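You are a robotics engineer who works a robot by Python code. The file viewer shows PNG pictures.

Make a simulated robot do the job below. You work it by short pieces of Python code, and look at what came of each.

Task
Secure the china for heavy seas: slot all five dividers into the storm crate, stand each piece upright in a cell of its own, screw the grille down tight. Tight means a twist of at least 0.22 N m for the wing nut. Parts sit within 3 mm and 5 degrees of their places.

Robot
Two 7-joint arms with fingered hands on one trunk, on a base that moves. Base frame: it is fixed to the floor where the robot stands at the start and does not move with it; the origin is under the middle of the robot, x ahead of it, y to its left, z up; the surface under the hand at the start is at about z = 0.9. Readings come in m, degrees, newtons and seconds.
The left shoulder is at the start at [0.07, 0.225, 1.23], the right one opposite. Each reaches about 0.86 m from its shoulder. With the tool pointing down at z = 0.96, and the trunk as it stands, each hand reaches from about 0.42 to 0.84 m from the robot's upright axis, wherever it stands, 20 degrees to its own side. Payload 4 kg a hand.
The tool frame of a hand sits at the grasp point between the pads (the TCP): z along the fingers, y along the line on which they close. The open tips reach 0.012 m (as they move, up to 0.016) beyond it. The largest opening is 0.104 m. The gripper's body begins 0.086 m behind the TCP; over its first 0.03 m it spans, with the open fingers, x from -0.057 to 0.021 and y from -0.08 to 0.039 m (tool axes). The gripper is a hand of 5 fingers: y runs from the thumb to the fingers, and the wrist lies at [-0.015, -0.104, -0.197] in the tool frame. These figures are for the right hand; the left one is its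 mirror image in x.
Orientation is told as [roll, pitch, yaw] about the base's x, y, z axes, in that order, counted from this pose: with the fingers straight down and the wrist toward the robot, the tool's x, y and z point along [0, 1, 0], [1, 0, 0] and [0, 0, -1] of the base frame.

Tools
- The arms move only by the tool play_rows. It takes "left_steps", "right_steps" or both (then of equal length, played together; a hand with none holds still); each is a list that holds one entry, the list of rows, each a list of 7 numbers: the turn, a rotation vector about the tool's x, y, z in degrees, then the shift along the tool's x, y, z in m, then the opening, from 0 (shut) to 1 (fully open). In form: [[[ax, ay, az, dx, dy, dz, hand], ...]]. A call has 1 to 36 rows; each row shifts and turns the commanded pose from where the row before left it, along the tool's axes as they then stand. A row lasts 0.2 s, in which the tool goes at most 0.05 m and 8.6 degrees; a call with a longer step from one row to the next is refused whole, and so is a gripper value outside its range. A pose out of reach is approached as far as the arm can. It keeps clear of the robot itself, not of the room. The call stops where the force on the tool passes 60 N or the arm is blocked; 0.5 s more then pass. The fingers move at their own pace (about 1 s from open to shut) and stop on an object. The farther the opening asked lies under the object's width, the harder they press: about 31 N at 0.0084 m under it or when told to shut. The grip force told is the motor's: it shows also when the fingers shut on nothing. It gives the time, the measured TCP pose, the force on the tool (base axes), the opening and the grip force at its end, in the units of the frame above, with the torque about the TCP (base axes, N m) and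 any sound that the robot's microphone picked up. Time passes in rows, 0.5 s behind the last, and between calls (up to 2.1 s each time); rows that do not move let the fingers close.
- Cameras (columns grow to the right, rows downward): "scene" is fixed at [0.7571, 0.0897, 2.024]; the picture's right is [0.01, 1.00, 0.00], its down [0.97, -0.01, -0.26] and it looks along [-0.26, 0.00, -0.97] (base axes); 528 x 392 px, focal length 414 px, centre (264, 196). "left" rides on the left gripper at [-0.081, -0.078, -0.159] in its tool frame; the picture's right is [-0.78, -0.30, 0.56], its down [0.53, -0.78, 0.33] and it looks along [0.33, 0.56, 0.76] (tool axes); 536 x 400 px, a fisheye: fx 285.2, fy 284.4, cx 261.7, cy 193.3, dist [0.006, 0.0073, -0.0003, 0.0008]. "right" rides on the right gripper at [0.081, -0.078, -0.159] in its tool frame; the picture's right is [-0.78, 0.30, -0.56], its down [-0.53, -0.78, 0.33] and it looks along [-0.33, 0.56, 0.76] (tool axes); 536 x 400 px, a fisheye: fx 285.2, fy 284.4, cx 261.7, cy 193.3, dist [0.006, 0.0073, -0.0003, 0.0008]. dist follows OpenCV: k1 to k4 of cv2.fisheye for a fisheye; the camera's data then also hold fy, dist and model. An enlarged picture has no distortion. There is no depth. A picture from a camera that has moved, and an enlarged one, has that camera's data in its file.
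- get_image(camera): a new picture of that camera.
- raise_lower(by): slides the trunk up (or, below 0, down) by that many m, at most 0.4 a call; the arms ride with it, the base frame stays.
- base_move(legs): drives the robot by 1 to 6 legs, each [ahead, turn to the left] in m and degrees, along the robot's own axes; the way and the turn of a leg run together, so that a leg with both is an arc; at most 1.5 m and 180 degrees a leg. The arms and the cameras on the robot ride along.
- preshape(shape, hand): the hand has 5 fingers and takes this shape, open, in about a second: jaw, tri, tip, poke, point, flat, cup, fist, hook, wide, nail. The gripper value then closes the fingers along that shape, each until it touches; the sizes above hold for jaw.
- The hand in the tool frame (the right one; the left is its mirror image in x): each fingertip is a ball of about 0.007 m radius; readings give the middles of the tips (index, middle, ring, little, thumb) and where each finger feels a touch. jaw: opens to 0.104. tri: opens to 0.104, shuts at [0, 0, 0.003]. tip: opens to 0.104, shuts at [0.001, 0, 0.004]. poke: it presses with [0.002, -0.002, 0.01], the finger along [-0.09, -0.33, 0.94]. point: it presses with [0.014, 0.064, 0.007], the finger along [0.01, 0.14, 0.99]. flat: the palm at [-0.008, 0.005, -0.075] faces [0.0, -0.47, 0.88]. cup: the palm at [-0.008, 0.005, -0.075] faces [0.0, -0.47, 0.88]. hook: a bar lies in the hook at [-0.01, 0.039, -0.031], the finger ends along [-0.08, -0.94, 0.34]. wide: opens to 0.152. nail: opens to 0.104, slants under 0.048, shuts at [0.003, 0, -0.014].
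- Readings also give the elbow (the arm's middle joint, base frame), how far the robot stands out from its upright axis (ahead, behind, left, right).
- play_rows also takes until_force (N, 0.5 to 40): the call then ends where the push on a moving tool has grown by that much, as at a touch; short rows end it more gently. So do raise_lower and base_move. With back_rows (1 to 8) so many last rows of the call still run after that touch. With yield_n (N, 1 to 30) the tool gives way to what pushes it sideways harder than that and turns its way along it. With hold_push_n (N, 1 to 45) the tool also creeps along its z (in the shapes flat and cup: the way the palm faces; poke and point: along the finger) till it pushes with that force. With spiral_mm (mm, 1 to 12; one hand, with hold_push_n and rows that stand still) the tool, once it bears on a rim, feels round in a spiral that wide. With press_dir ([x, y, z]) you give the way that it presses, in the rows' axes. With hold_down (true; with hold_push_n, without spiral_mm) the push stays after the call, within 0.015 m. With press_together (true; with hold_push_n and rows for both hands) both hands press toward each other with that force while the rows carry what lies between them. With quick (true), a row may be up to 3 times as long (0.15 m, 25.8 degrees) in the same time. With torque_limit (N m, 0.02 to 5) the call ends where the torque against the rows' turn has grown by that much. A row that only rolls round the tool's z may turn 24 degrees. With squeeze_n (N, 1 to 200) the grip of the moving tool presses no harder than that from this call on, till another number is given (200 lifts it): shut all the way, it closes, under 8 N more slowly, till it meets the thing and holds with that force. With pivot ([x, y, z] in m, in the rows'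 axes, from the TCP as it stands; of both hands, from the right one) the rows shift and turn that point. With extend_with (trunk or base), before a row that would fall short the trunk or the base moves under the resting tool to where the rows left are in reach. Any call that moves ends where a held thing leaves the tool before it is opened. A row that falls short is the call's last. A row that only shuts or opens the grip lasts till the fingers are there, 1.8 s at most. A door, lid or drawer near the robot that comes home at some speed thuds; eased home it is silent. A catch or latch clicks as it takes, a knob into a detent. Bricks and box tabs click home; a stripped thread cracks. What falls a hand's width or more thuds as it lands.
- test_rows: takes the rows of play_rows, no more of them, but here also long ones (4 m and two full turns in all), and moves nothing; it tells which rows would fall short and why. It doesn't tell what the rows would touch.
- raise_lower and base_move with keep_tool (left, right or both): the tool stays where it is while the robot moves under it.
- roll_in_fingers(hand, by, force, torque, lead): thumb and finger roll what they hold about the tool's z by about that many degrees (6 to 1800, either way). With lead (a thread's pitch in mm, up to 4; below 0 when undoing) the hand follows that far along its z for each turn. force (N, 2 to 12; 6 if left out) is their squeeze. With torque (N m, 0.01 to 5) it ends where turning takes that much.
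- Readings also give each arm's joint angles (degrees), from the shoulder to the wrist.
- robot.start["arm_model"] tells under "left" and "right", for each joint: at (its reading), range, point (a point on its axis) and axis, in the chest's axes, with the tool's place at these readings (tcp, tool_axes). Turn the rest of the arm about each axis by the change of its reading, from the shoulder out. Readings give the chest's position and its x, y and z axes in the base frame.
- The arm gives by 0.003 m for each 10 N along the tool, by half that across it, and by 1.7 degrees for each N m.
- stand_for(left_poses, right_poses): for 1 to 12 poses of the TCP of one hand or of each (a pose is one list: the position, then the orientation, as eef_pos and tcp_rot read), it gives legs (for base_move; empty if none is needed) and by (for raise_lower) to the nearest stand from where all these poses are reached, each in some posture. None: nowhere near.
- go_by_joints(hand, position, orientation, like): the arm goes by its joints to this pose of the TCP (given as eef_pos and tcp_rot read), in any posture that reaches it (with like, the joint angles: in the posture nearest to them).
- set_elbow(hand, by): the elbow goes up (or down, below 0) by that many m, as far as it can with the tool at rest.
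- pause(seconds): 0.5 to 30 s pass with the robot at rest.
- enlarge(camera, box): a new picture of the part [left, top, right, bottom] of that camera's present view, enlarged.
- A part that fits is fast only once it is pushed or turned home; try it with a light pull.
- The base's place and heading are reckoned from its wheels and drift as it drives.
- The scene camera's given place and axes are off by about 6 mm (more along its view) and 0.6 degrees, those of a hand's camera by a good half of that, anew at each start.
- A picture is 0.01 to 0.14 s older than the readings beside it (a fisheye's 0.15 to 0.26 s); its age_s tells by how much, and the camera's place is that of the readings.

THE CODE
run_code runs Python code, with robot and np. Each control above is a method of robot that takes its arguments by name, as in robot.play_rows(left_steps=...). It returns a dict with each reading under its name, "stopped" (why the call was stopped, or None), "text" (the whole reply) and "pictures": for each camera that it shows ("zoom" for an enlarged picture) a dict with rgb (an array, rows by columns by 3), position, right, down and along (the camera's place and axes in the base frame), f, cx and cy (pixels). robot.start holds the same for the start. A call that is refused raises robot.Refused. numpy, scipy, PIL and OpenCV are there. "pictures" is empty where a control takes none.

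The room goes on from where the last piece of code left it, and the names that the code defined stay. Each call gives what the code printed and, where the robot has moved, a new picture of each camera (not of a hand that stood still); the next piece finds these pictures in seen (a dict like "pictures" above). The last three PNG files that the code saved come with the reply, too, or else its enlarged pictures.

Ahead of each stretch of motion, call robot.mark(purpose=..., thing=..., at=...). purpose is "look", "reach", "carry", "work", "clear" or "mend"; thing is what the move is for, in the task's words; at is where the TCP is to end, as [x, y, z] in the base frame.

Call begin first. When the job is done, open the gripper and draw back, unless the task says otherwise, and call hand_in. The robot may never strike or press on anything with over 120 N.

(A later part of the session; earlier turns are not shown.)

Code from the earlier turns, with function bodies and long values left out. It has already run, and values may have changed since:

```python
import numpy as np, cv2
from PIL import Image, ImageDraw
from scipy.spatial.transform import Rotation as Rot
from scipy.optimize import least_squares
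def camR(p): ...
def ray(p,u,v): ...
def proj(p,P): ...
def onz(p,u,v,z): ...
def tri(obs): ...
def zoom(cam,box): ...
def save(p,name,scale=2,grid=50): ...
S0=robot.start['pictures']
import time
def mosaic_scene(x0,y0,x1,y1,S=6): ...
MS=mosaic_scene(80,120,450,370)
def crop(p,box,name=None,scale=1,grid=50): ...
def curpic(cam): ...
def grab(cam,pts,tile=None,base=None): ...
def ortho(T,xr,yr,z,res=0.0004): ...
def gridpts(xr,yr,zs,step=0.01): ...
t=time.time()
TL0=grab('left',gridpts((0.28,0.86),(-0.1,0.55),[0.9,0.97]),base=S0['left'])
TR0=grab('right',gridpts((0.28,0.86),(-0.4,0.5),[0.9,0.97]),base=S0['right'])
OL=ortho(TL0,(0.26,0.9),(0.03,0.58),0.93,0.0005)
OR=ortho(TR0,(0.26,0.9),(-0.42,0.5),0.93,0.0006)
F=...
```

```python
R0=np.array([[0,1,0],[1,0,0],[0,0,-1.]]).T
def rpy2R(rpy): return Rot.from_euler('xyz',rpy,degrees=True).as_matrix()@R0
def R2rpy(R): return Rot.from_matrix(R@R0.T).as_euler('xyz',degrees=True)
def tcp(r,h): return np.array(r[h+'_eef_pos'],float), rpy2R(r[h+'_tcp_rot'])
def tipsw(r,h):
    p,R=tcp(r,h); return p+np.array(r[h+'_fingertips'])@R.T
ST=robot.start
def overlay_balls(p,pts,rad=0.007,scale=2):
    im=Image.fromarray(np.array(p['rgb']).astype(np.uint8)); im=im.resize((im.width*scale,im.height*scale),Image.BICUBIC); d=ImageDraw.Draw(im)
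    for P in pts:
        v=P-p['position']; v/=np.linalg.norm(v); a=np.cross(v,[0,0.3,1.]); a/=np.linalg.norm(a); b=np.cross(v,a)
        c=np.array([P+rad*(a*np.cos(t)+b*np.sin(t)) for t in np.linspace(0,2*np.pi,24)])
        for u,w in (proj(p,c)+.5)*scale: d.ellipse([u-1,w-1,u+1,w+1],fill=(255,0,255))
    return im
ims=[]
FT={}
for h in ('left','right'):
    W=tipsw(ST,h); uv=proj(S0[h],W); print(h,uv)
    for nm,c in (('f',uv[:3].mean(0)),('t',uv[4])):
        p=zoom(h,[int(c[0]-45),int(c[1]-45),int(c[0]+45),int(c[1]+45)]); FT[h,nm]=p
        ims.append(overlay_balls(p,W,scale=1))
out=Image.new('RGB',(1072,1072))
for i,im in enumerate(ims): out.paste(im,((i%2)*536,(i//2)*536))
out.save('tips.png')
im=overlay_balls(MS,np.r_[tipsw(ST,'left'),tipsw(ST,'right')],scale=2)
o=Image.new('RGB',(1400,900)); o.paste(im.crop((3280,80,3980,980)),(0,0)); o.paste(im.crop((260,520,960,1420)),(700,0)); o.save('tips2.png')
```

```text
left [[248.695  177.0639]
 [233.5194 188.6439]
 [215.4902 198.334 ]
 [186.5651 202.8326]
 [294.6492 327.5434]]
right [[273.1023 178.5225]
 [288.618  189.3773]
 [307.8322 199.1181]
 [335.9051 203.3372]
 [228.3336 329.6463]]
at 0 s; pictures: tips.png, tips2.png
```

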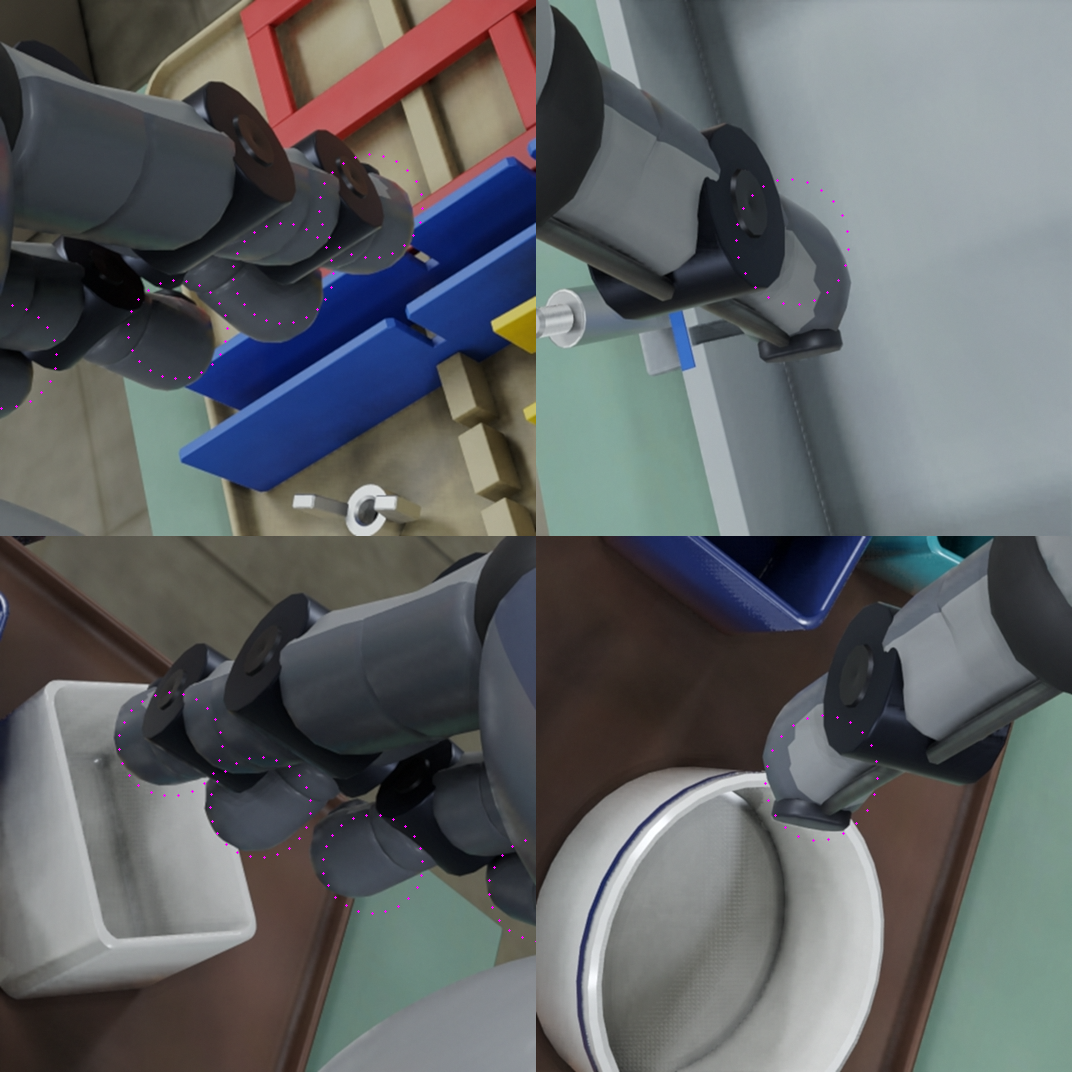

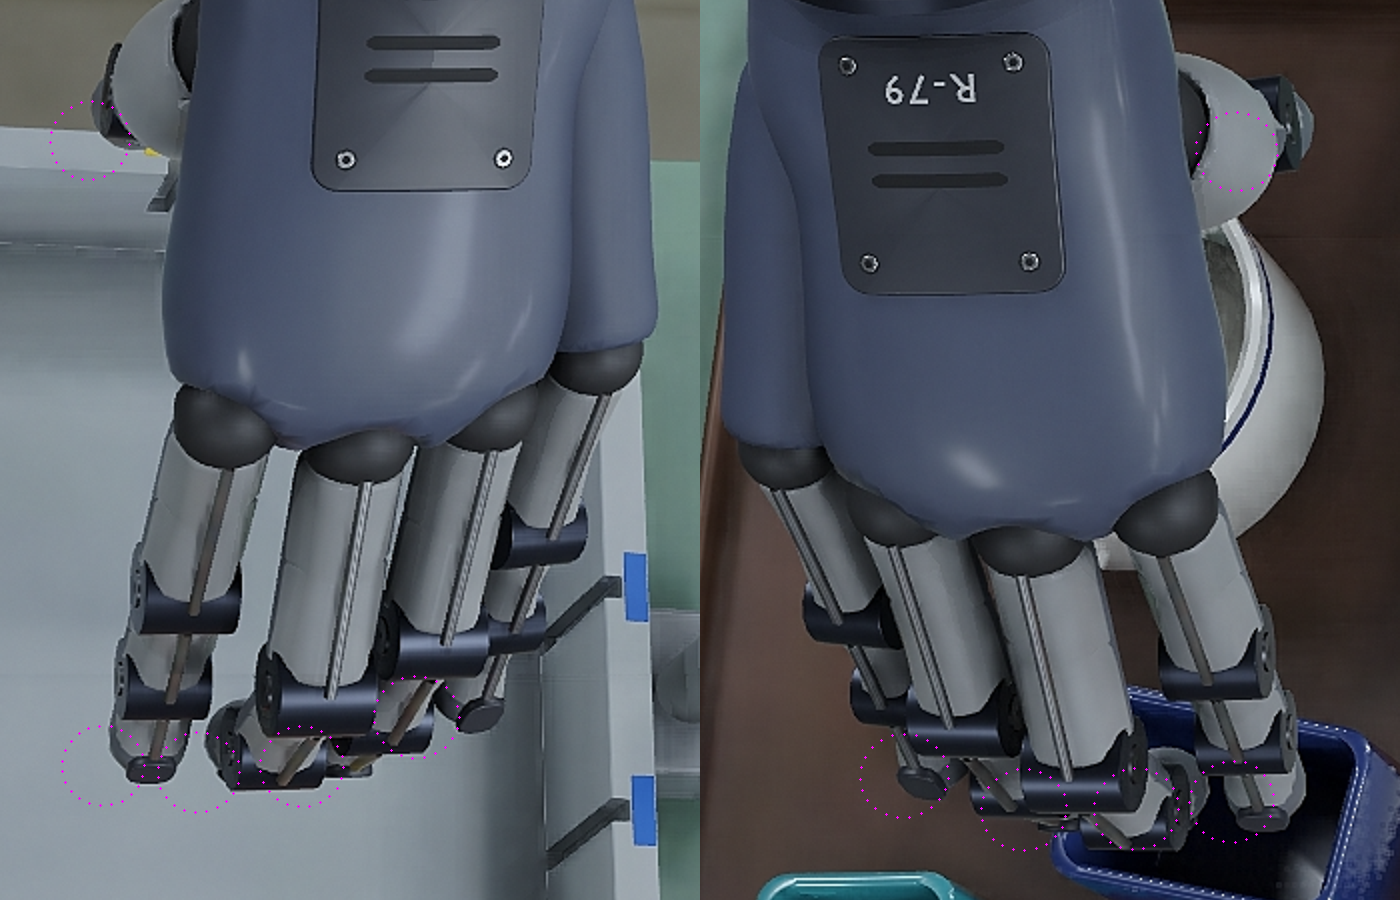

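```python
# views: nominal pose of a real camera
VIEW={'S':dict(cam='scene',C=np.array(S0['scene']['position']),R=camR(S0['scene'])),
      'L0':dict(cam='left',C=np.array(S0['left']['position']),R=camR(S0['left'])),
      'R0':dict(cam='right',C=np.array(S0['right']['position']),R=camR(S0['right']))}
def orth(R):
    U,_,Vt=np.linalg.svd(R); return U@Vt
for v in VIEW.values(): v['R']=orth(v['R'])
def ob(view,p,u,v):
    o,d=ray(p,u,v); d=d/np.linalg.norm(d); return (view,VIEW[view]['R'].T@d)
vn={id(MS):'S',id(OL):'L0',id(OR):'R0'}
PT={k:[ob(vn[id(p)],p,u,w) for p,u,w in v] for k,v in F.items()}
WL=tipsw(ST,'left'); WR=tipsw(ST,'right')
KN=[(ob('S',MS,(3280+150)/2,(80+745)/2),WL[0],.0015),(ob('S',MS,(3280+130)/2,(80+108)/2),WL[4],.002),
    (ob('S',MS,(260+1266-700)/2,(520+792)/2),WR[0],.0015),(ob('S',MS,(260+1275-700)/2,(520+122)/2),WR[4],.002),
    (ob('L0',FT['left','f'],362,221),WL[0],.001),(ob('L0',FT['left','f'],268,288),WL[1],.001),(ob('L0',FT['left','f'],160,336),WL[2],.001),(ob('L0',FT['left','t'],253,280),WL[4],.0015),
    (ob('R0',FT['right','f'],168,197),WR[0],.001),(ob('R0',FT['right','f'],260,261),WR[1],.001),(ob('R0',FT['right','f'],366,308),WR[2],.001),(ob('R0',FT['right','t'],290,226),WR[4],.0015)]
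CAMS=['scene','left','right']
PRI={'scene':np.array([.006,.006,.009]+[np.radians(.6)]*3),'left':np.array([.003]*3+[np.radians(.35)]*3),'right':np.array([.003]*3+[np.radians(.35)]*3)}
CAL={c:np.zeros(6) for c in CAMS}
def vpose(view,cal=None):
    cal=cal or CAL; v=VIEW[view]; c=cal[v['cam']]
    return v['C']+v['R']@c[:3], v['R']@Rot.from_rotvec(c[3:]).as_matrix()
names=[k for k in PT if not k.startswith('floor')]
X0=np.array([tri(F[k])[0] for k in names])
LEV=[['crA','crD','crC','crAi','crDi','crCi'],['studR','studL'],['shR','shL'],['holeR','grA','grD','grC'],['y3near','y3far','y1r','y1l','y2r','y2l'],['b1r','b1l','b2r'],['nut1','nut2']]
def resid(x):
    cal={c:x[6*i:6*i+6] for i,c in enumerate(CAMS)}; X=x[18:].reshape(-1,3); P={v:vpose(v,cal) for v in VIEW}; r=[]
    for k,Xk in zip(names,X):
        for v,dc in PT[k]:
            C,R=P[v]; r+=list(np.cross(R@dc,Xk-C)/(0.0005 if k not in('bowl1','egg','mug','teal1','teal2','blue2','wh1','wh3') else 0.001))
    for (v,dc),W,s in KN:
        C,R=P[v]; r+=list(np.cross(R@dc,W-C)/s)
    for g in LEV:
        z=np.array([X[names.index(k),2] for k in g]); r+=list((z-z.mean())/0.0005)
    for c in CAMS: r+=list(cal[c]/PRI[c])
    return np.array(r)
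s=least_squares(resid,np.r_[np.zeros(18),X0.ravel()],loss='soft_l1',x_scale=0.001)
for i,c in enumerate(CAMS): CAL[c]=s.x[6*i:6*i+6]; print(c,CAL[c][:3]*1000,np.degrees(CAL[c][3:]))
def tri2(obs):
    A=np.zeros((3,3)); b=np.zeros(3); L=[]
    for v,dc in obs:
        o,R=vpose(v); d=R@dc; M=np.eye(3)-np.outer(d,d); A+=M; b+=M@o; L.append((o,M))
    X=np.linalg.solve(A,b)
    return X,[round(float(np.linalg.norm(M@(X-o)))*1000,1) for o,M in L]
for k in PT: print(k,*tri2(PT[k]))
for (v,dc),W,sg in KN:
    C,R=vpose(v); print(v,np.round(np.linalg.norm(np.cross(R@dc,W-C))*1000,1),end='; ')
cov=np.linalg.inv(s.jac.T@s.jac); print(np.sqrt(np.diag(cov))[18:24]*1000)
```

```text
scene [-2.1573  2.5194  5.4736] [-0.0795 -0.2758  0.1108]
left [ 2.3262 -2.2051  4.6821] [-0.1658 -0.2035  0.2098]
right [-0.2162  1.3983 -3.2063] [-0.044   0.1338  0.4255]
crA [0.297  0.1466 0.9549] [0.1, 0.1]
crD [0.5318 0.1314 0.9538] [0.1, 0.1]
crC [0.5525 0.4623 0.9543] [0.1, 0.1]
crAi [0.3069 0.1557 0.9535] [0.1, 0.1]
crDi [0.5225 0.1424 0.9541] [0.1, 0.1]
crCi [0.5422 0.4532 0.9541] [0.0, 0.0]
floorA [0.3079 0.1569 0.9111] [0.9, 0.9]
floorC [0.5364 0.4463 0.9246] [2.0, 2.0]
studR [0.4131 0.1197 0.9978] [0.4, 0.4]
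studL [0.4371 0.4885 0.9992] [0.3, 0.3]
shR [0.4134 0.12   0.9841] [0.0, 0.0]
shL [0.4367 0.4893 0.9829] [0.7, 0.7]
holeR [0.7854 0.1107 0.9151] [0.3, 0.2, 0.4]
grA [0.711  0.1401 0.9137] [0.3, 0.3, 0.4]
grD [0.8623 0.1322 0.9139] [0.2, 0.0, 0.3]
grC [0.8786 0.4509 0.9145] [0.0, 0.0, 0.0]
y3near [0.6423 0.0909 0.9485] [0.4, 0.2, 0.4]
y3far [0.8641 0.0798 0.9485] [0.2, 0.2, 0.3]
y1r [0.6116 0.1628 0.9487] [0.1, 0.1, 0.0]
y1l [0.6228 0.3843 0.9493] [0.0, 0.0]
y2r [0.6344 0.1627 0.9486] [0.2, 0.3, 0.3]
y2l [0.6556 0.3837 0.949 ] [0.1, 0.1]
b1r [0.6684 0.1931 0.9492] [0.3, 0.6, 0.3]
b1l [0.6845 0.5092 0.9483] [0.2, 0.2]
b2r [0.6956 0.1853 0.9493] [1.0, 0.8, 0.2]
nut1 [0.5887 0.2197 0.9139] [0.2, 0.2, 0.2]
nut2 [0.6463 0.4659 0.9137] [0.0, 0.0]
bowl1 [ 0.4528 -0.0431  0.9621] [0.4, 0.4]
egg [ 0.5479 -0.0261  0.9733] [0.1, 0.1]
mug [ 0.6484 -0.1973  0.9707] [0.3, 0.3]
teal1 [ 0.44   -0.1387  0.9663] [0.1, 0.1]
teal2 [ 0.6395 -0.0598  0.9653] [0.0, 0.0]
blue2 [ 0.7567 -0.1699  0.9665] [0.9, 0.9]
wh1 [ 0.5576 -0.1155  0.9534] [0.0, 0.0]
wh3 [ 0.7565 -0.0775  0.9602] [0.7, 0.7]
S 0.9; S 0.7; S 1.6; S 2.5; L0 0.9; L0 0.5; L0 0.9; L0 0.9; R0 0.3; R0 0.8; R0 0.9; R0 1.1; [1.1577 0.9913 2.1444 1.1265 0.749  2.1038]
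at 0 s; pictures: none, as the robot has not moved
```

```python
from scipy.ndimage import map_coordinates, gaussian_filter1d
def prep(T):
    for p in T:
        if 'fl' not in p: p['fl']=np.array(p['rgb']).astype(np.float32)
    return T
VIEW['S']['T']=prep([MS]); VIEW['L0']['T']=prep(TL0); VIEW['R0']['T']=prep(TR0)
def vsample(view,P):
    """colours of world points P (N,3) in view, with calibration; nan outside"""
    C,R=vpose(view); q=(P-C)@R; out=np.full((len(P),3),np.nan,np.float32); best=np.zeros(len(P))
    x=q[:,0]/q[:,2]; y=q[:,1]/q[:,2]
    for p in VIEW[view]['T']:
        H,W=p['rgb'].shape[:2]; u=p['cx']+p['f']*x+PIXOFF; v=p['cy']+p['f']*y+PIXOFF
        m=np.minimum(np.minimum(u,W-1-u),np.minimum(v,H-1-v)); sel=(m>best)&(q[:,2]>0)
        if sel.any():
            for c in range(3): out[sel,c]=map_coordinates(p['fl'][...,c],[v[sel],u[sel]],order=1)
            best[sel]=m[sel]
    return out
PIXOFF=0.0
def vortho(view,xr,yr,z,res=0.0003):
    xs=np.arange(xr[0],xr[1],res); ys=np.arange(yr[0],yr[1],res)
    X,Y=np.meshgrid(xs,ys,indexing='ij'); P=np.c_[X.ravel(),Y.ravel(),np.full(X.size,z)]
    out=np.nan_to_num(vsample(view,P)).reshape(X.shape+(3,)).astype(np.uint8)
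    C,R=vpose(view); h=C[2]-z
    return dict(position=C,right=np.array([0,1.,0]),down=np.array([1.,0,0]),along=np.array([0,0,-1.]),f=h/res,cx=(C[1]-yr[0])/res,cy=(C[0]-xr[0])/res,rgb=out,view=view,xr=xr,yr=yr,res=res,z=z)
def show(p,curves=(),name=None,col=(255,0,255),step=0.01,gain=1.0):
    a=np.array(p['rgb']).astype(np.float32)
    if gain!=1: a=255*(a/255)**(1/gain)
    im=Image.fromarray(a.astype(np.uint8)); d=ImageDraw.Draw(im)
    for c in curves:
        for u,v in proj(p,c): d.point([u+.5,v+.5],fill=col)
    if 'xr' in p and step:
        for x in np.arange(np.ceil(p['xr'][0]/step)*step,p['xr'][1],step):
            Y=(x-p['xr'][0])/p['res']; d.line([(0,Y),(6,Y)],fill=(255,255,0)); d.text((8,Y-5),'%d'%round(x*1000),fill=(255,255,0))
        for y in np.arange(np.ceil(p['yr'][0]/step)*step,p['yr'][1],step):
            X=(y-p['yr'][0])/p['res']; d.line([(X,0),(X,6)],fill=(255,255,0)); d.text((X-8,8),'%d'%round(y*1000),fill=(255,255,0))
    if name: im.save(name)
    return im
def hcat(ims,name,cols=None):
    cols=cols or len(ims); w=max(i.width for i in ims); h=max(i.height for i in ims); rows=(len(ims)+cols-1)//cols
    o=Image.new('RGB',(w*cols+4*(cols-1),h*rows+4*(rows-1)),(255,255,255))
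    for k,i in enumerate(ims): o.paste(i,((k%cols)*(w+4),(k//cols)*(h+4)))
    o.save(name)
def edges(view,P,T,w=0.002,pol=None,along=0.001,minG=4):
    """search for an edge across the tangent T at P. pol: optional fn(colour profile)->scalar whose rise along +n is sought; n = T x ray"""
    C,R=vpose(view); d=P-C; d/=np.linalg.norm(d,axis=1)[:,None]; n=np.cross(T,d); n/=np.linalg.norm(n,axis=1)[:,None]
    s=np.arange(-w-0.0008,w+0.00081,0.0001); al=np.linspace(-along,along,5)
    Q=P[:,None,None,:]+s[None,:,None,None]*n[:,None,None,:]+al[None,None,:,None]*T[:,None,None,:]
    c=vsample(view,Q.reshape(-1,3)).reshape(len(P),len(s),5,3).mean(2)
    ok=~np.isnan(c).any((1,2)); c=np.nan_to_num(c)
    if pol is None: g=np.linalg.norm(gaussian_filter1d(c,2.0,axis=1,order=1),axis=2)
    else: g=gaussian_filter1d(pol(c),2.0,axis=1,order=1)
    g=g[:,8:-8]*10; s=s[8:-8]
    k=g.argmax(1); G=g[np.arange(len(P)),k]; ok&=(k>0)&(k<len(s)-1)&(G>minG)
    k=np.clip(k,1,len(s)-2); i=np.arange(len(P)); a,b,cc=g[i,k-1],g[i,k],g[i,k+1]
    off=s[k]+0.0001*np.clip(0.5*(a-cc)/np.minimum(a-2*b+cc,-1e-6),-1,1)
    E=P+off[:,None]*n; dc=(E-C)@R; dc/=np.linalg.norm(dc,axis=1)[:,None]
    return dc,ok,G
def eres(view,dc,P,T,cal=None):
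    C,R=vpose(view,cal); d=dc@R.T; n=np.cross(T,d); n/=np.linalg.norm(n,axis=1)[:,None]
    return ((P-C)*n).sum(1)
def rz(a): 
    a=np.radians(a); return np.array([[np.cos(a),-np.sin(a),0],[np.sin(a),np.cos(a),0],[0,0,1]])
def outline(kind,x,y,z,yaw,L,W,n=48,rc=0.006):
    """counter-clockwise outline; L along the yaw direction"""
    if kind=='c':
        t=np.linspace(0,2*np.pi,n,endpoint=False); P=np.c_[np.cos(t),np.sin(t),0*t]*L/2; T=np.c_[-np.sin(t),np.cos(t),0*t]
    else:
        m=n//4; u=np.linspace(-1,1,m); P=[];T=[]
        for k,(a,b) in enumerate([(L,W),(W,L),(L,W),(W,L)]):
            R=rz(90*k); P.append(np.c_[np.full(m,a/2),u*(b/2-rc-0.002),0*u]@R.T); T.append(np.tile(R@[0,1,0],(m,1)))
        P=np.vstack(P);T=np.vstack(T)
    R=rz(yaw); return P@R.T+[x,y,z], T@R.T
CH={ # kind,x,y,ztop,yaw,L,W
'bowl1':['c',.4528,-.0431,.962,0,.087,.087],'bowl2':['c',.4600,-.2655,.962,0,.087,.087],'egg':['c',.5479,-.0261,.973,0,.042,.042],'mug':['c',.6484,-.1973,.971,0,.062,.062],
'teal1':['r',.440,-.1387,.966,-17,.084,.042],'teal2':['r',.6395,-.0598,.965,87,.084,.042],'teal3':['r',.6240,-.2970,.965,0,.084,.042],
'blue1':['r',.5660,-.2230,.966,79,.063,.042],'blue2':['r',.7567,-.1699,.966,4,.063,.042],
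'wh1':['r',.5576,-.1155,.957,72,.086,.063],'wh2':['r',.7550,-.2570,.958,36,.086,.063],'wh3':['r',.7565,-.0775,.959,107,.086,.063]}
cs=[outline(*v,n=120)[0] for v in CH.values()]
show(vortho('S',(.38,.83),(-.35,.02),.965,.0004),cs,'a.png',step=.02); show(vortho('R0',(.38,.83),(-.35,.02),.965,.0004),cs,'b.png',step=.02)
```

```text
at 0 s; pictures: a.png, b.png
```

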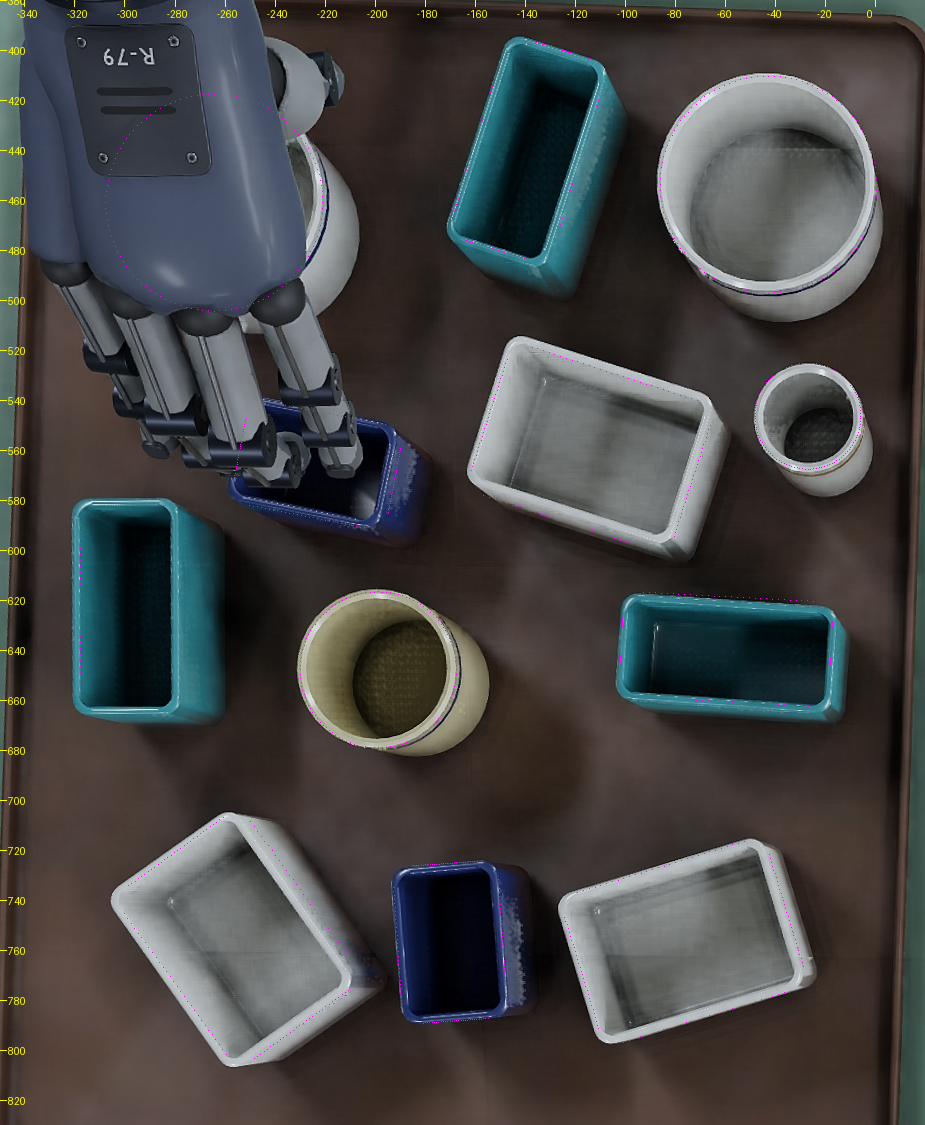

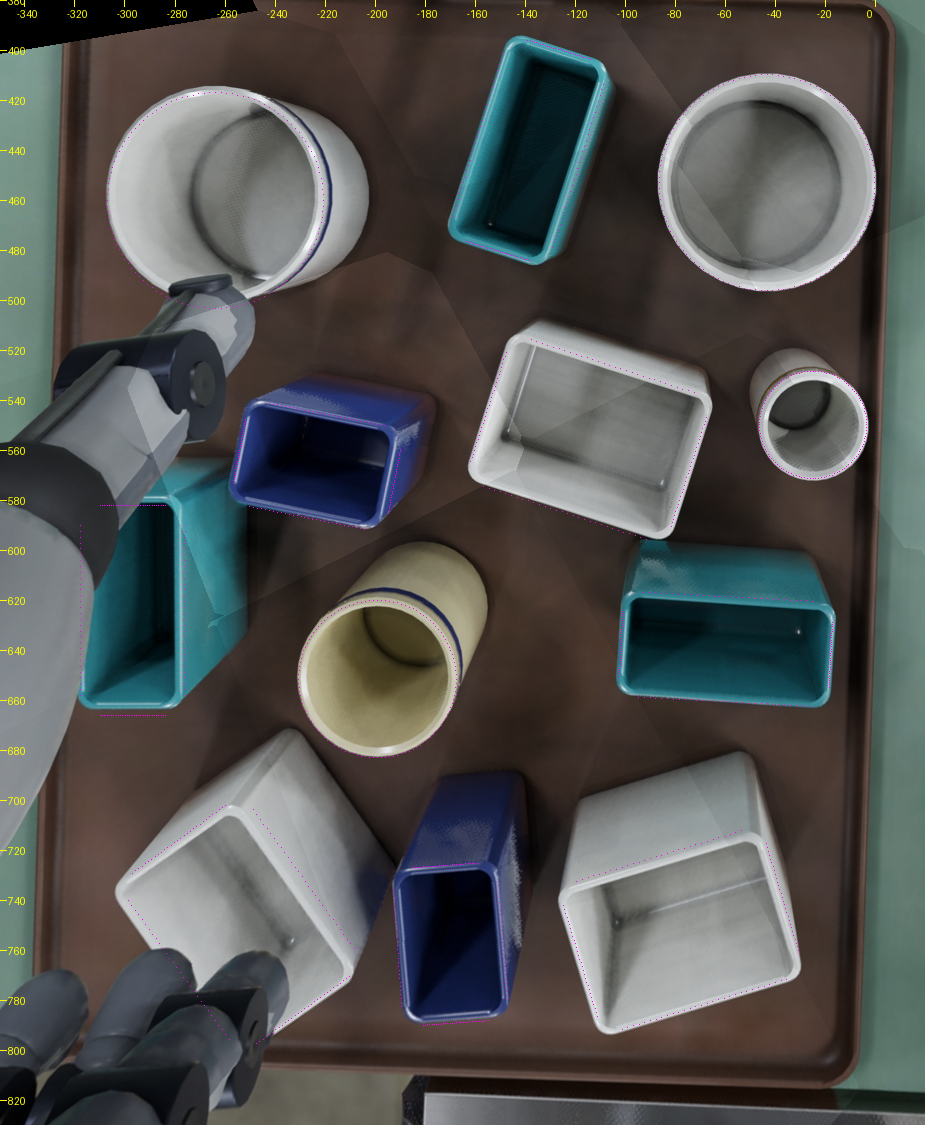

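```python
def fit_piece(name,views,zf=0.905,verbose=True,wins=(0.003,0.0015,0.0008),fixz=None,useFoot=True,p0=None,prior=None):
    kind=CH[name][0]; p=np.array(list(p0 if p0 is not None else CH[name][1:7])+[0.0035,zf,0.0],float); pp=p.copy()
    def model(p):
        x,y,z,yaw,L,W,t,zf,tp=p
        if kind=='c': W=L
        return [outline(kind,x,y,z,yaw,L,W,80),outline(kind,x,y,z,yaw,L-2*t,W-2*t,80),outline(kind,x,y,zf,yaw,L-tp,W-tp,80)]
    for w in wins:
        M=model(p); O=[]
        for v in views:
            C,R=vpose(v)
            for k,(P,T) in enumerate(M):
                if k==2 and not useFoot: continue
                nrm=np.cross(T,[0,0,1.]); d=(P-C); d/=np.linalg.norm(d,axis=1)[:,None]; f=(nrm*d).sum(1)
                sel=np.where(f>0.0 if k==0 else f<-0.03 if k==1 else f<-0.08)[0]
                if len(sel)==0: continue
                dc,ok,G=edges(v,P[sel],T[sel],w=w if k!=1 else min(w,0.0015))
                O.append((v,k,sel[ok],dc[ok]))
        def res(q):
            M=model(q); r=[eres(v,dc,M[k][0][s],M[k][1][s])/0.0003*(0.5 if k==2 else 1) for v,k,s,dc in O]
            sg=np.array([.01,.01,.01,10,.004,.004,.0005,.002,.002]) if prior is None else prior
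            return np.r_[np.concatenate(r),(q-pp)/sg]
        s=least_squares(res,p,loss='cauchy',x_scale=[.001,.001,.001,1,.001,.001,.001,.001,.001]); p=s.x
    r=res(p)[:-9]
    if verbose: print(name,p,'n',len(r),'inl',(abs(r)<1.5).mean().round(2))
    return p,model(p)
cs=[];PF={}
for n in CH:
    p,M=fit_piece(n,['S','R0']); PF[n]=p; CH[n][1:7]=list(p[:6]); cs+=[m[0] for m in M]
show(vortho('S',(.38,.83),(-.35,.02),.965,.0004),cs,'a.png',step=.02); show(vortho('R0',(.38,.83),(-.35,.02),.965,.0004),cs,'b.png',step=.02)
```

```text
bowl1 [   0.4528   -0.0435    0.966  -200.7204    0.0002    0.087     0.        0.907     0.    ] n 87 inl 1.0
bowl2 [  0.4599  -0.2653   0.9626 -81.6772   0.0001   0.087    0.0001   0.9055   0.0004] n 62 inl 1.0
egg [  0.548   -0.0253   0.9689 -67.3441   0.0017   0.042    0.0002   0.9044   0.0001] n 131 inl 1.0
mug [ 0.6484 -0.198   0.9703 48.873   0.      0.062   0.      0.9045  0.    ] n 97 inl 1.0
teal1 [  0.4398  -0.1392   0.9603 -18.0724   0.0875   0.0446   0.005    0.9099   0.0022] n 193 inl 0.93
teal2 [ 0.6409 -0.0584  0.9614 86.0498  0.0842  0.0432  0.0036  0.9048  0.0009] n 195 inl 0.95
teal3 [ 0.6233 -0.3007  0.9581  0.3619  0.0875  0.0404  0.0037  0.899   0.0031] n 180 inl 0.86
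blue1 [ 0.5644 -0.2224  0.965  78.9024  0.0615  0.045   0.0029  0.9157 -0.0008] n 211 inl 0.92
blue2 [ 0.7559 -0.1707  0.9644  4.4807  0.0596  0.0426  0.003   0.9036 -0.0007] n 189 inl 0.95
wh1 [ 0.5565 -0.1151  0.9625 72.2731  0.0869  0.0598  0.0003  0.9092 -0.0009] n 211 inl 1.0
wh2 [ 0.7549 -0.2577  0.9595 35.2227  0.0883  0.0672  0.0044  0.9088  0.0006] n 230 inl 0.97
wh3 [  0.7569  -0.0778   0.9585 106.8412   0.0894   0.0653   0.0054   0.9013   0.0048] n 188 inl 0.97
at 0 s; pictures: a.png, b.png
```

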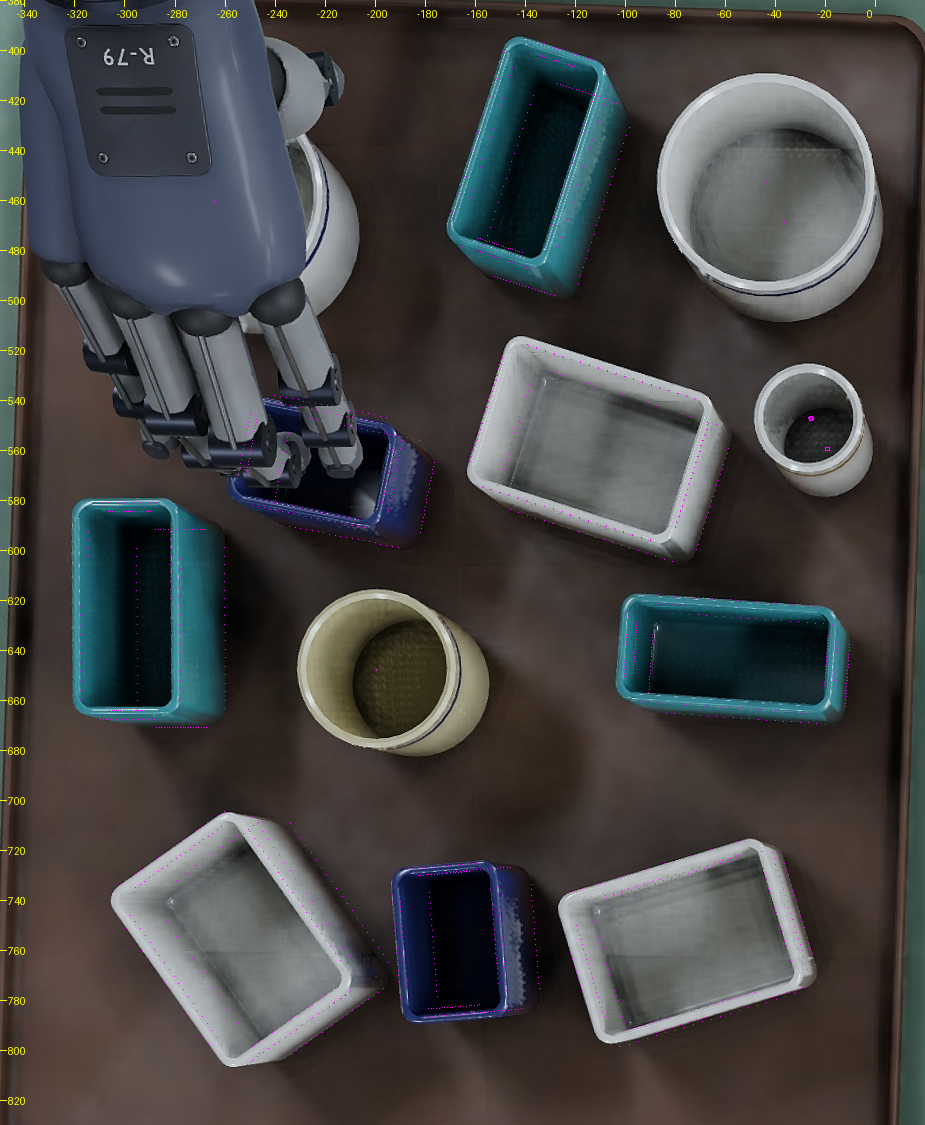

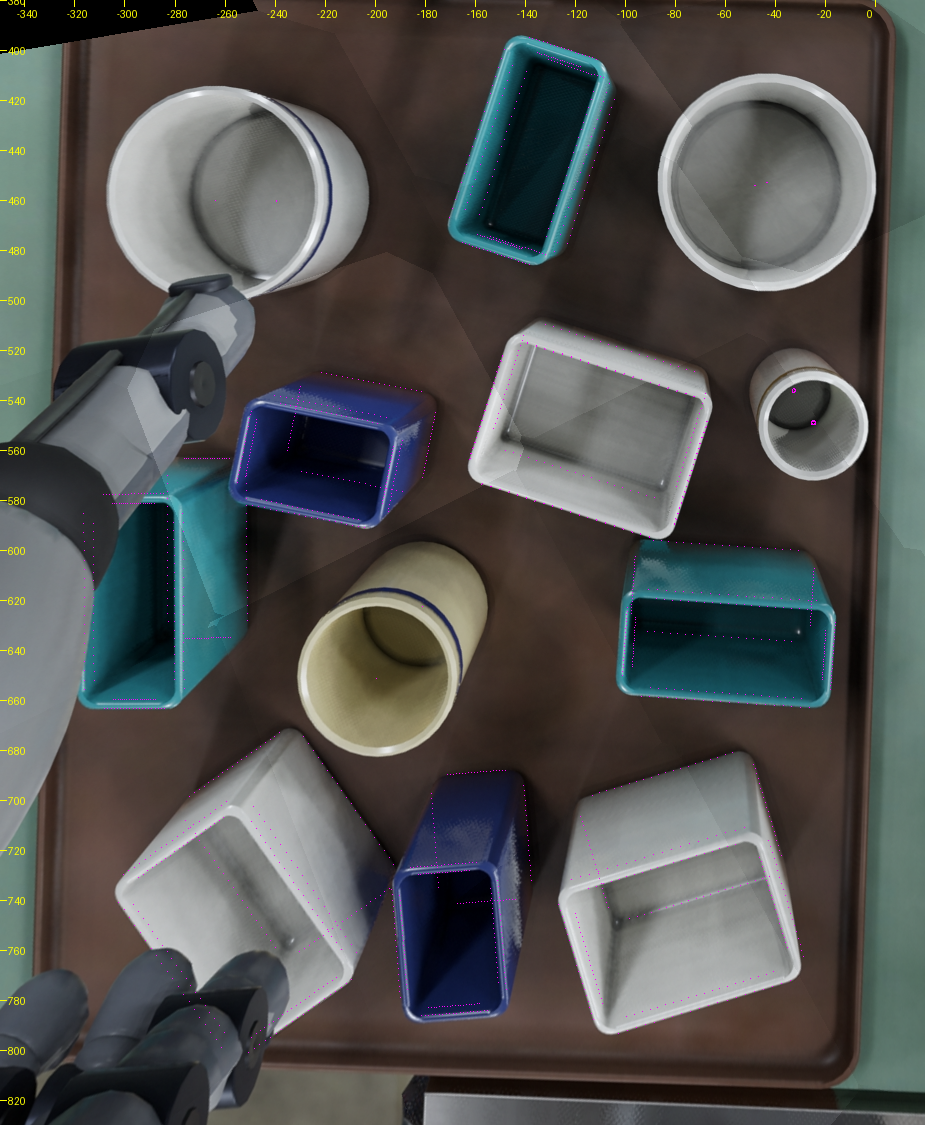

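```python
CH={'bowl1':['c',.4528,-.0431,.962,0,.087,.087],'bowl2':['c',.4590,-.2645,.964,0,.087,.087],'egg':['c',.5479,-.0261,.973,0,.042,.042],'mug':['c',.6484,-.1973,.971,0,.063,.063],
'teal1':['r',.440,-.1387,.966,-17.5,.085,.042],'teal2':['r',.6395,-.0598,.965,86.3,.085,.042],'teal3':['r',.6220,-.2995,.961,0.3,.085,.042],
'blue1':['r',.5650,-.2240,.966,79,.063,.042],'blue2':['r',.7567,-.1699,.966,4,.063,.042],
'wh1':['r',.5576,-.1155,.957,72.2,.087,.064],'wh2':['r',.7550,-.2577,.958,35.3,.087,.064],'wh3':['r',.7565,-.0775,.959,107,.087,.064]}
def polf(name):
    if name.startswith('teal'): return lambda c: c[...,1]+c[...,2]-1.0*c[...,0]
    if name.startswith('blue'): return lambda c: 2*c[...,2]-1.0*c[...,0]
    return lambda c: c.mean(-1)
def piece_model(kind,p,n=80):
    x,y,z,yaw,L,W,t,zf,tp=p
    if kind=='c': W=L; yaw=0
    return [outline(kind,x,y,z,yaw,L,W,n),outline(kind,x,y,z,yaw,L-2*t,W-2*t,n),outline(kind,x,y,zf,yaw,L-tp,W-tp,n)]
def piece_obs(name,M,views,w,useFoot=True):
    O=[]; pf=polf(name)
    for v in views:
        C,R=vpose(v)
        for k,(P,T) in enumerate(M):
            if k==2 and not useFoot: continue
            nrm=np.cross(T,[0,0,1.]); d=(P-C); d/=np.linalg.norm(d,axis=1)[:,None]; f=(nrm*d).sum(1)
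            sel=np.where(f>0.0 if k==0 else f<-0.0 if k==1 else f<-0.06)[0]
            if len(sel)==0: continue
            dc,ok,G=edges(v,P[sel],T[sel],w=w,pol=(pf if k!=1 else (lambda c:-pf(c))),minG=6)
            if ok.any(): O.append((v,k,sel[ok],dc[ok]))
    return O
def fit_piece(name,views,zf=0.905,verbose=True,wins=(0.0025,0.0012,0.0007),useFoot=True,p0=None,prior=None):
    kind=CH[name][0]; p=np.array(list(p0) if p0 is not None else list(CH[name][1:7])+[0.0033,zf,0.0],float); pp=p.copy()
    sg=np.array([.01,.01,.01,10,.002,.002,.0003,.002,.001]) if prior is None else np.array(prior)
    for w in wins:
        O=piece_obs(name,piece_model(kind,p),views,w,useFoot)
        def res(q):
            M=piece_model(kind,q); r=[eres(v,dc,M[k][0][s],M[k][1][s])/0.0003*(0.5 if k==2 else 1) for v,k,s,dc in O]
            return np.r_[np.concatenate(r),(q-pp)/sg]
        sc=np.array([.001,.001,.001,1,.001,.001,.001,.001,.001])
        s=least_squares(lambda d:res(p+d*sc),np.zeros(9),loss='cauchy'); p=p+s.x*sc
    r=res(p)[:-9]
    if verbose: print(name,p,'n',len(r),'inl',(abs(r)<1.5).mean().round(2))
    return p,piece_model(kind,p)
cs=[];PF={}
for n in CH:
    p,M=fit_piece(n,['S','R0']); PF[n]=p; cs+=[m[0] for m in M]
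show(vortho('S',(.38,.83),(-.35,.02),.965,.0004),cs,'a.png',step=.02); show(vortho('R0',(.38,.83),(-.35,.02),.965,.0004),cs,'b.png',step=.02)
```

```text
bowl1 [ 0.4528 -0.0436  0.9665  0.      0.0867  0.087   0.0034  0.9061  0.0033] n 191 inl 1.0
bowl2 [ 0.4576 -0.2658  0.9619  0.      0.0875  0.087   0.0034  0.9057  0.0013] n 136 inl 0.98
egg [ 0.5484 -0.026   0.9725  0.      0.043   0.042   0.0036  0.9068  0.0026] n 217 inl 1.0
mug [ 0.6478 -0.1978  0.9699 -0.      0.0635  0.063   0.004   0.9051  0.0037] n 227 inl 0.99
teal1 [  0.4398  -0.1399   0.9639 -17.9218   0.0865   0.0423   0.0029   0.8943   0.007 ] n 207 inl 0.99
teal2 [ 0.6408 -0.0598  0.9615 86.0258  0.0871  0.0432  0.0036  0.8983  0.0055] n 220 inl 1.0
teal3 [ 0.6224 -0.3015  0.9585  0.2399  0.0888  0.0447  0.0049  0.8973  0.0069] n 205 inl 1.0
blue1 [ 0.565  -0.2246  0.9653 78.3803  0.0632  0.0428  0.0033  0.8988  0.0064] n 202 inl 1.0
blue2 [ 0.757  -0.1706  0.9651  4.5134  0.0619  0.0423  0.0026  0.9008  0.0041] n 185 inl 0.97
wh1 [ 0.5551 -0.1146  0.9628 72.2631  0.0869  0.0627  0.0033  0.8959  0.0046] n 200 inl 1.0
wh2 [ 0.7557 -0.2589  0.9597 35.2982  0.0882  0.0641  0.0044  0.9031  0.0022] n 211 inl 1.0
wh3 [  0.7568  -0.0778   0.9588 106.8363   0.0891   0.065    0.0052   0.9021   0.0039] n 211 inl 1.0
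at 0 s; pictures: a.png, b.png
```

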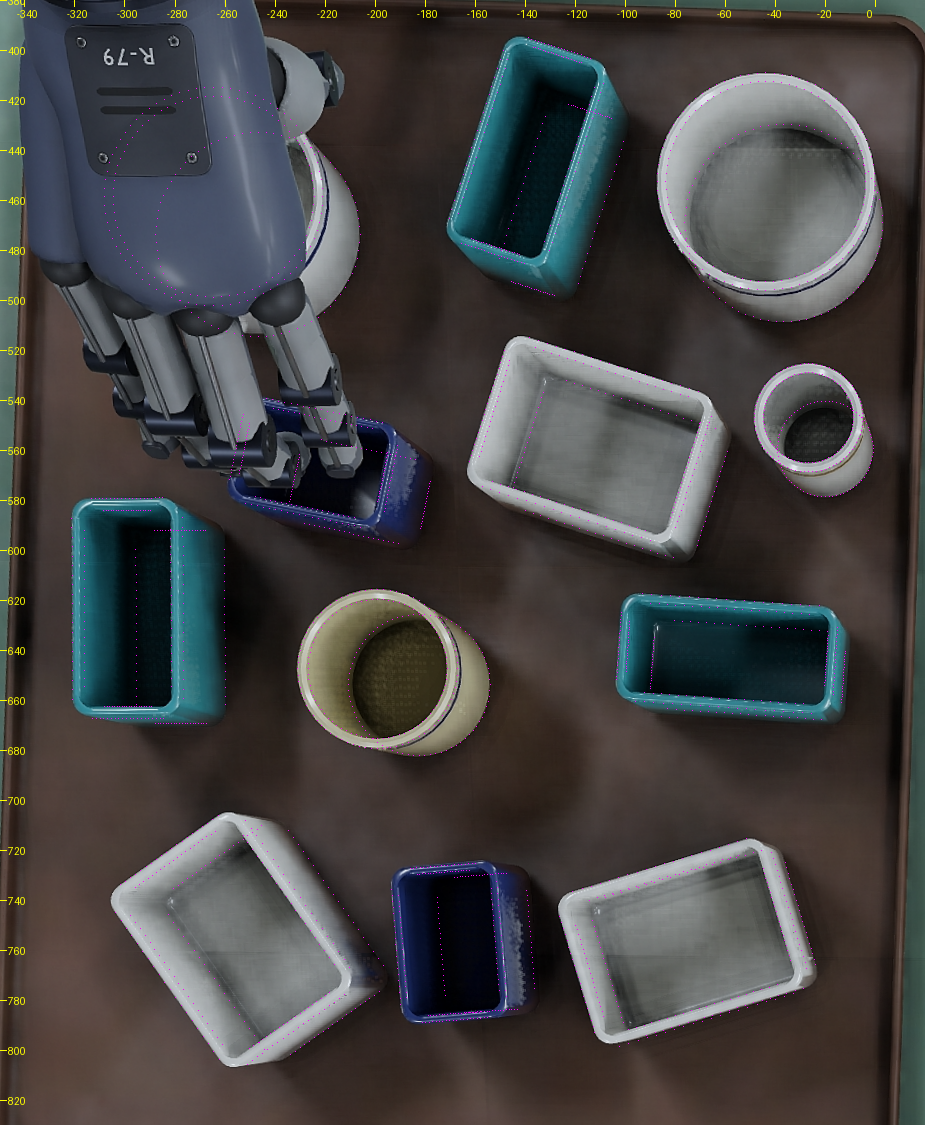

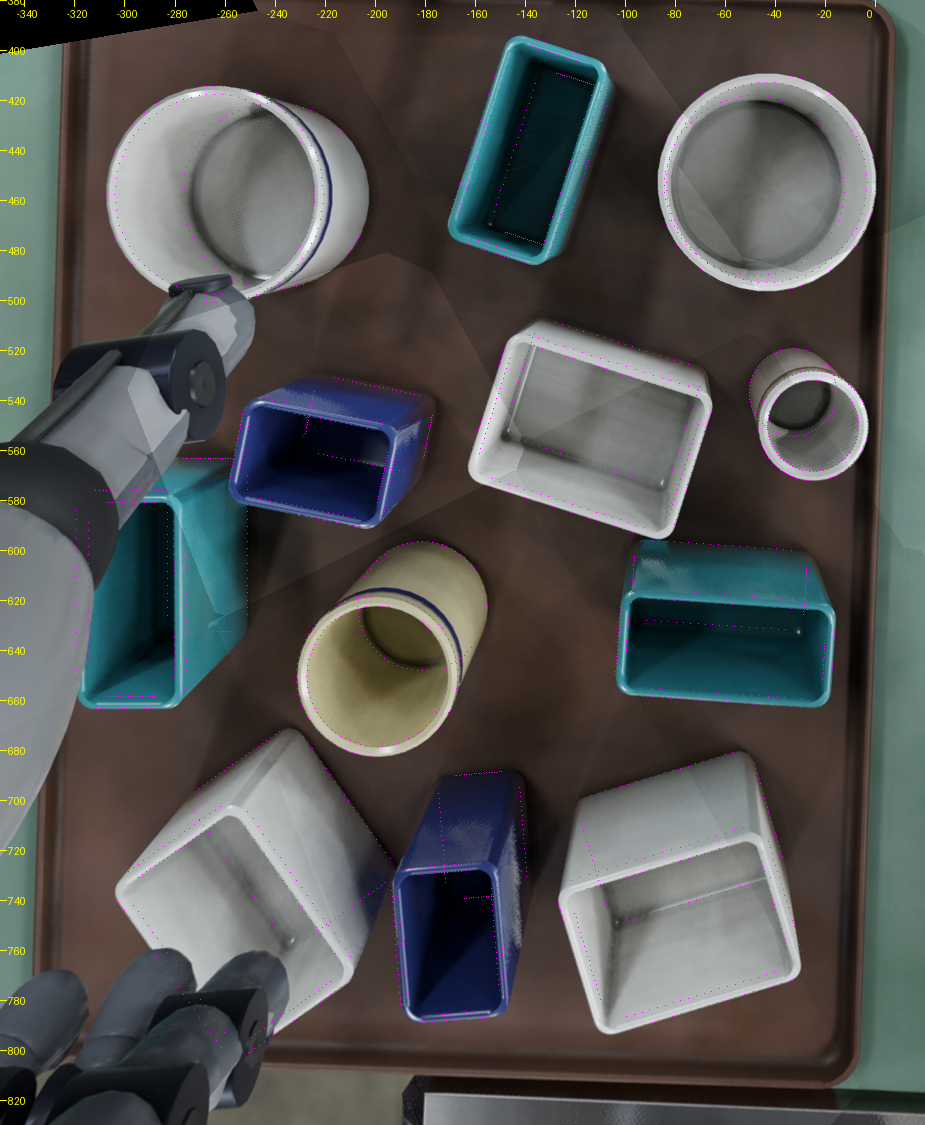

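```python
show(vortho('S',(.28,.57),(.09,.52),.954,.0003),[],'a.png',step=.02); show(vortho('L0',(.28,.57),(.09,.52),.954,.0003),[],'b.png',step=.02)
```

```text
at 0 s; pictures: a.png, b.png
```

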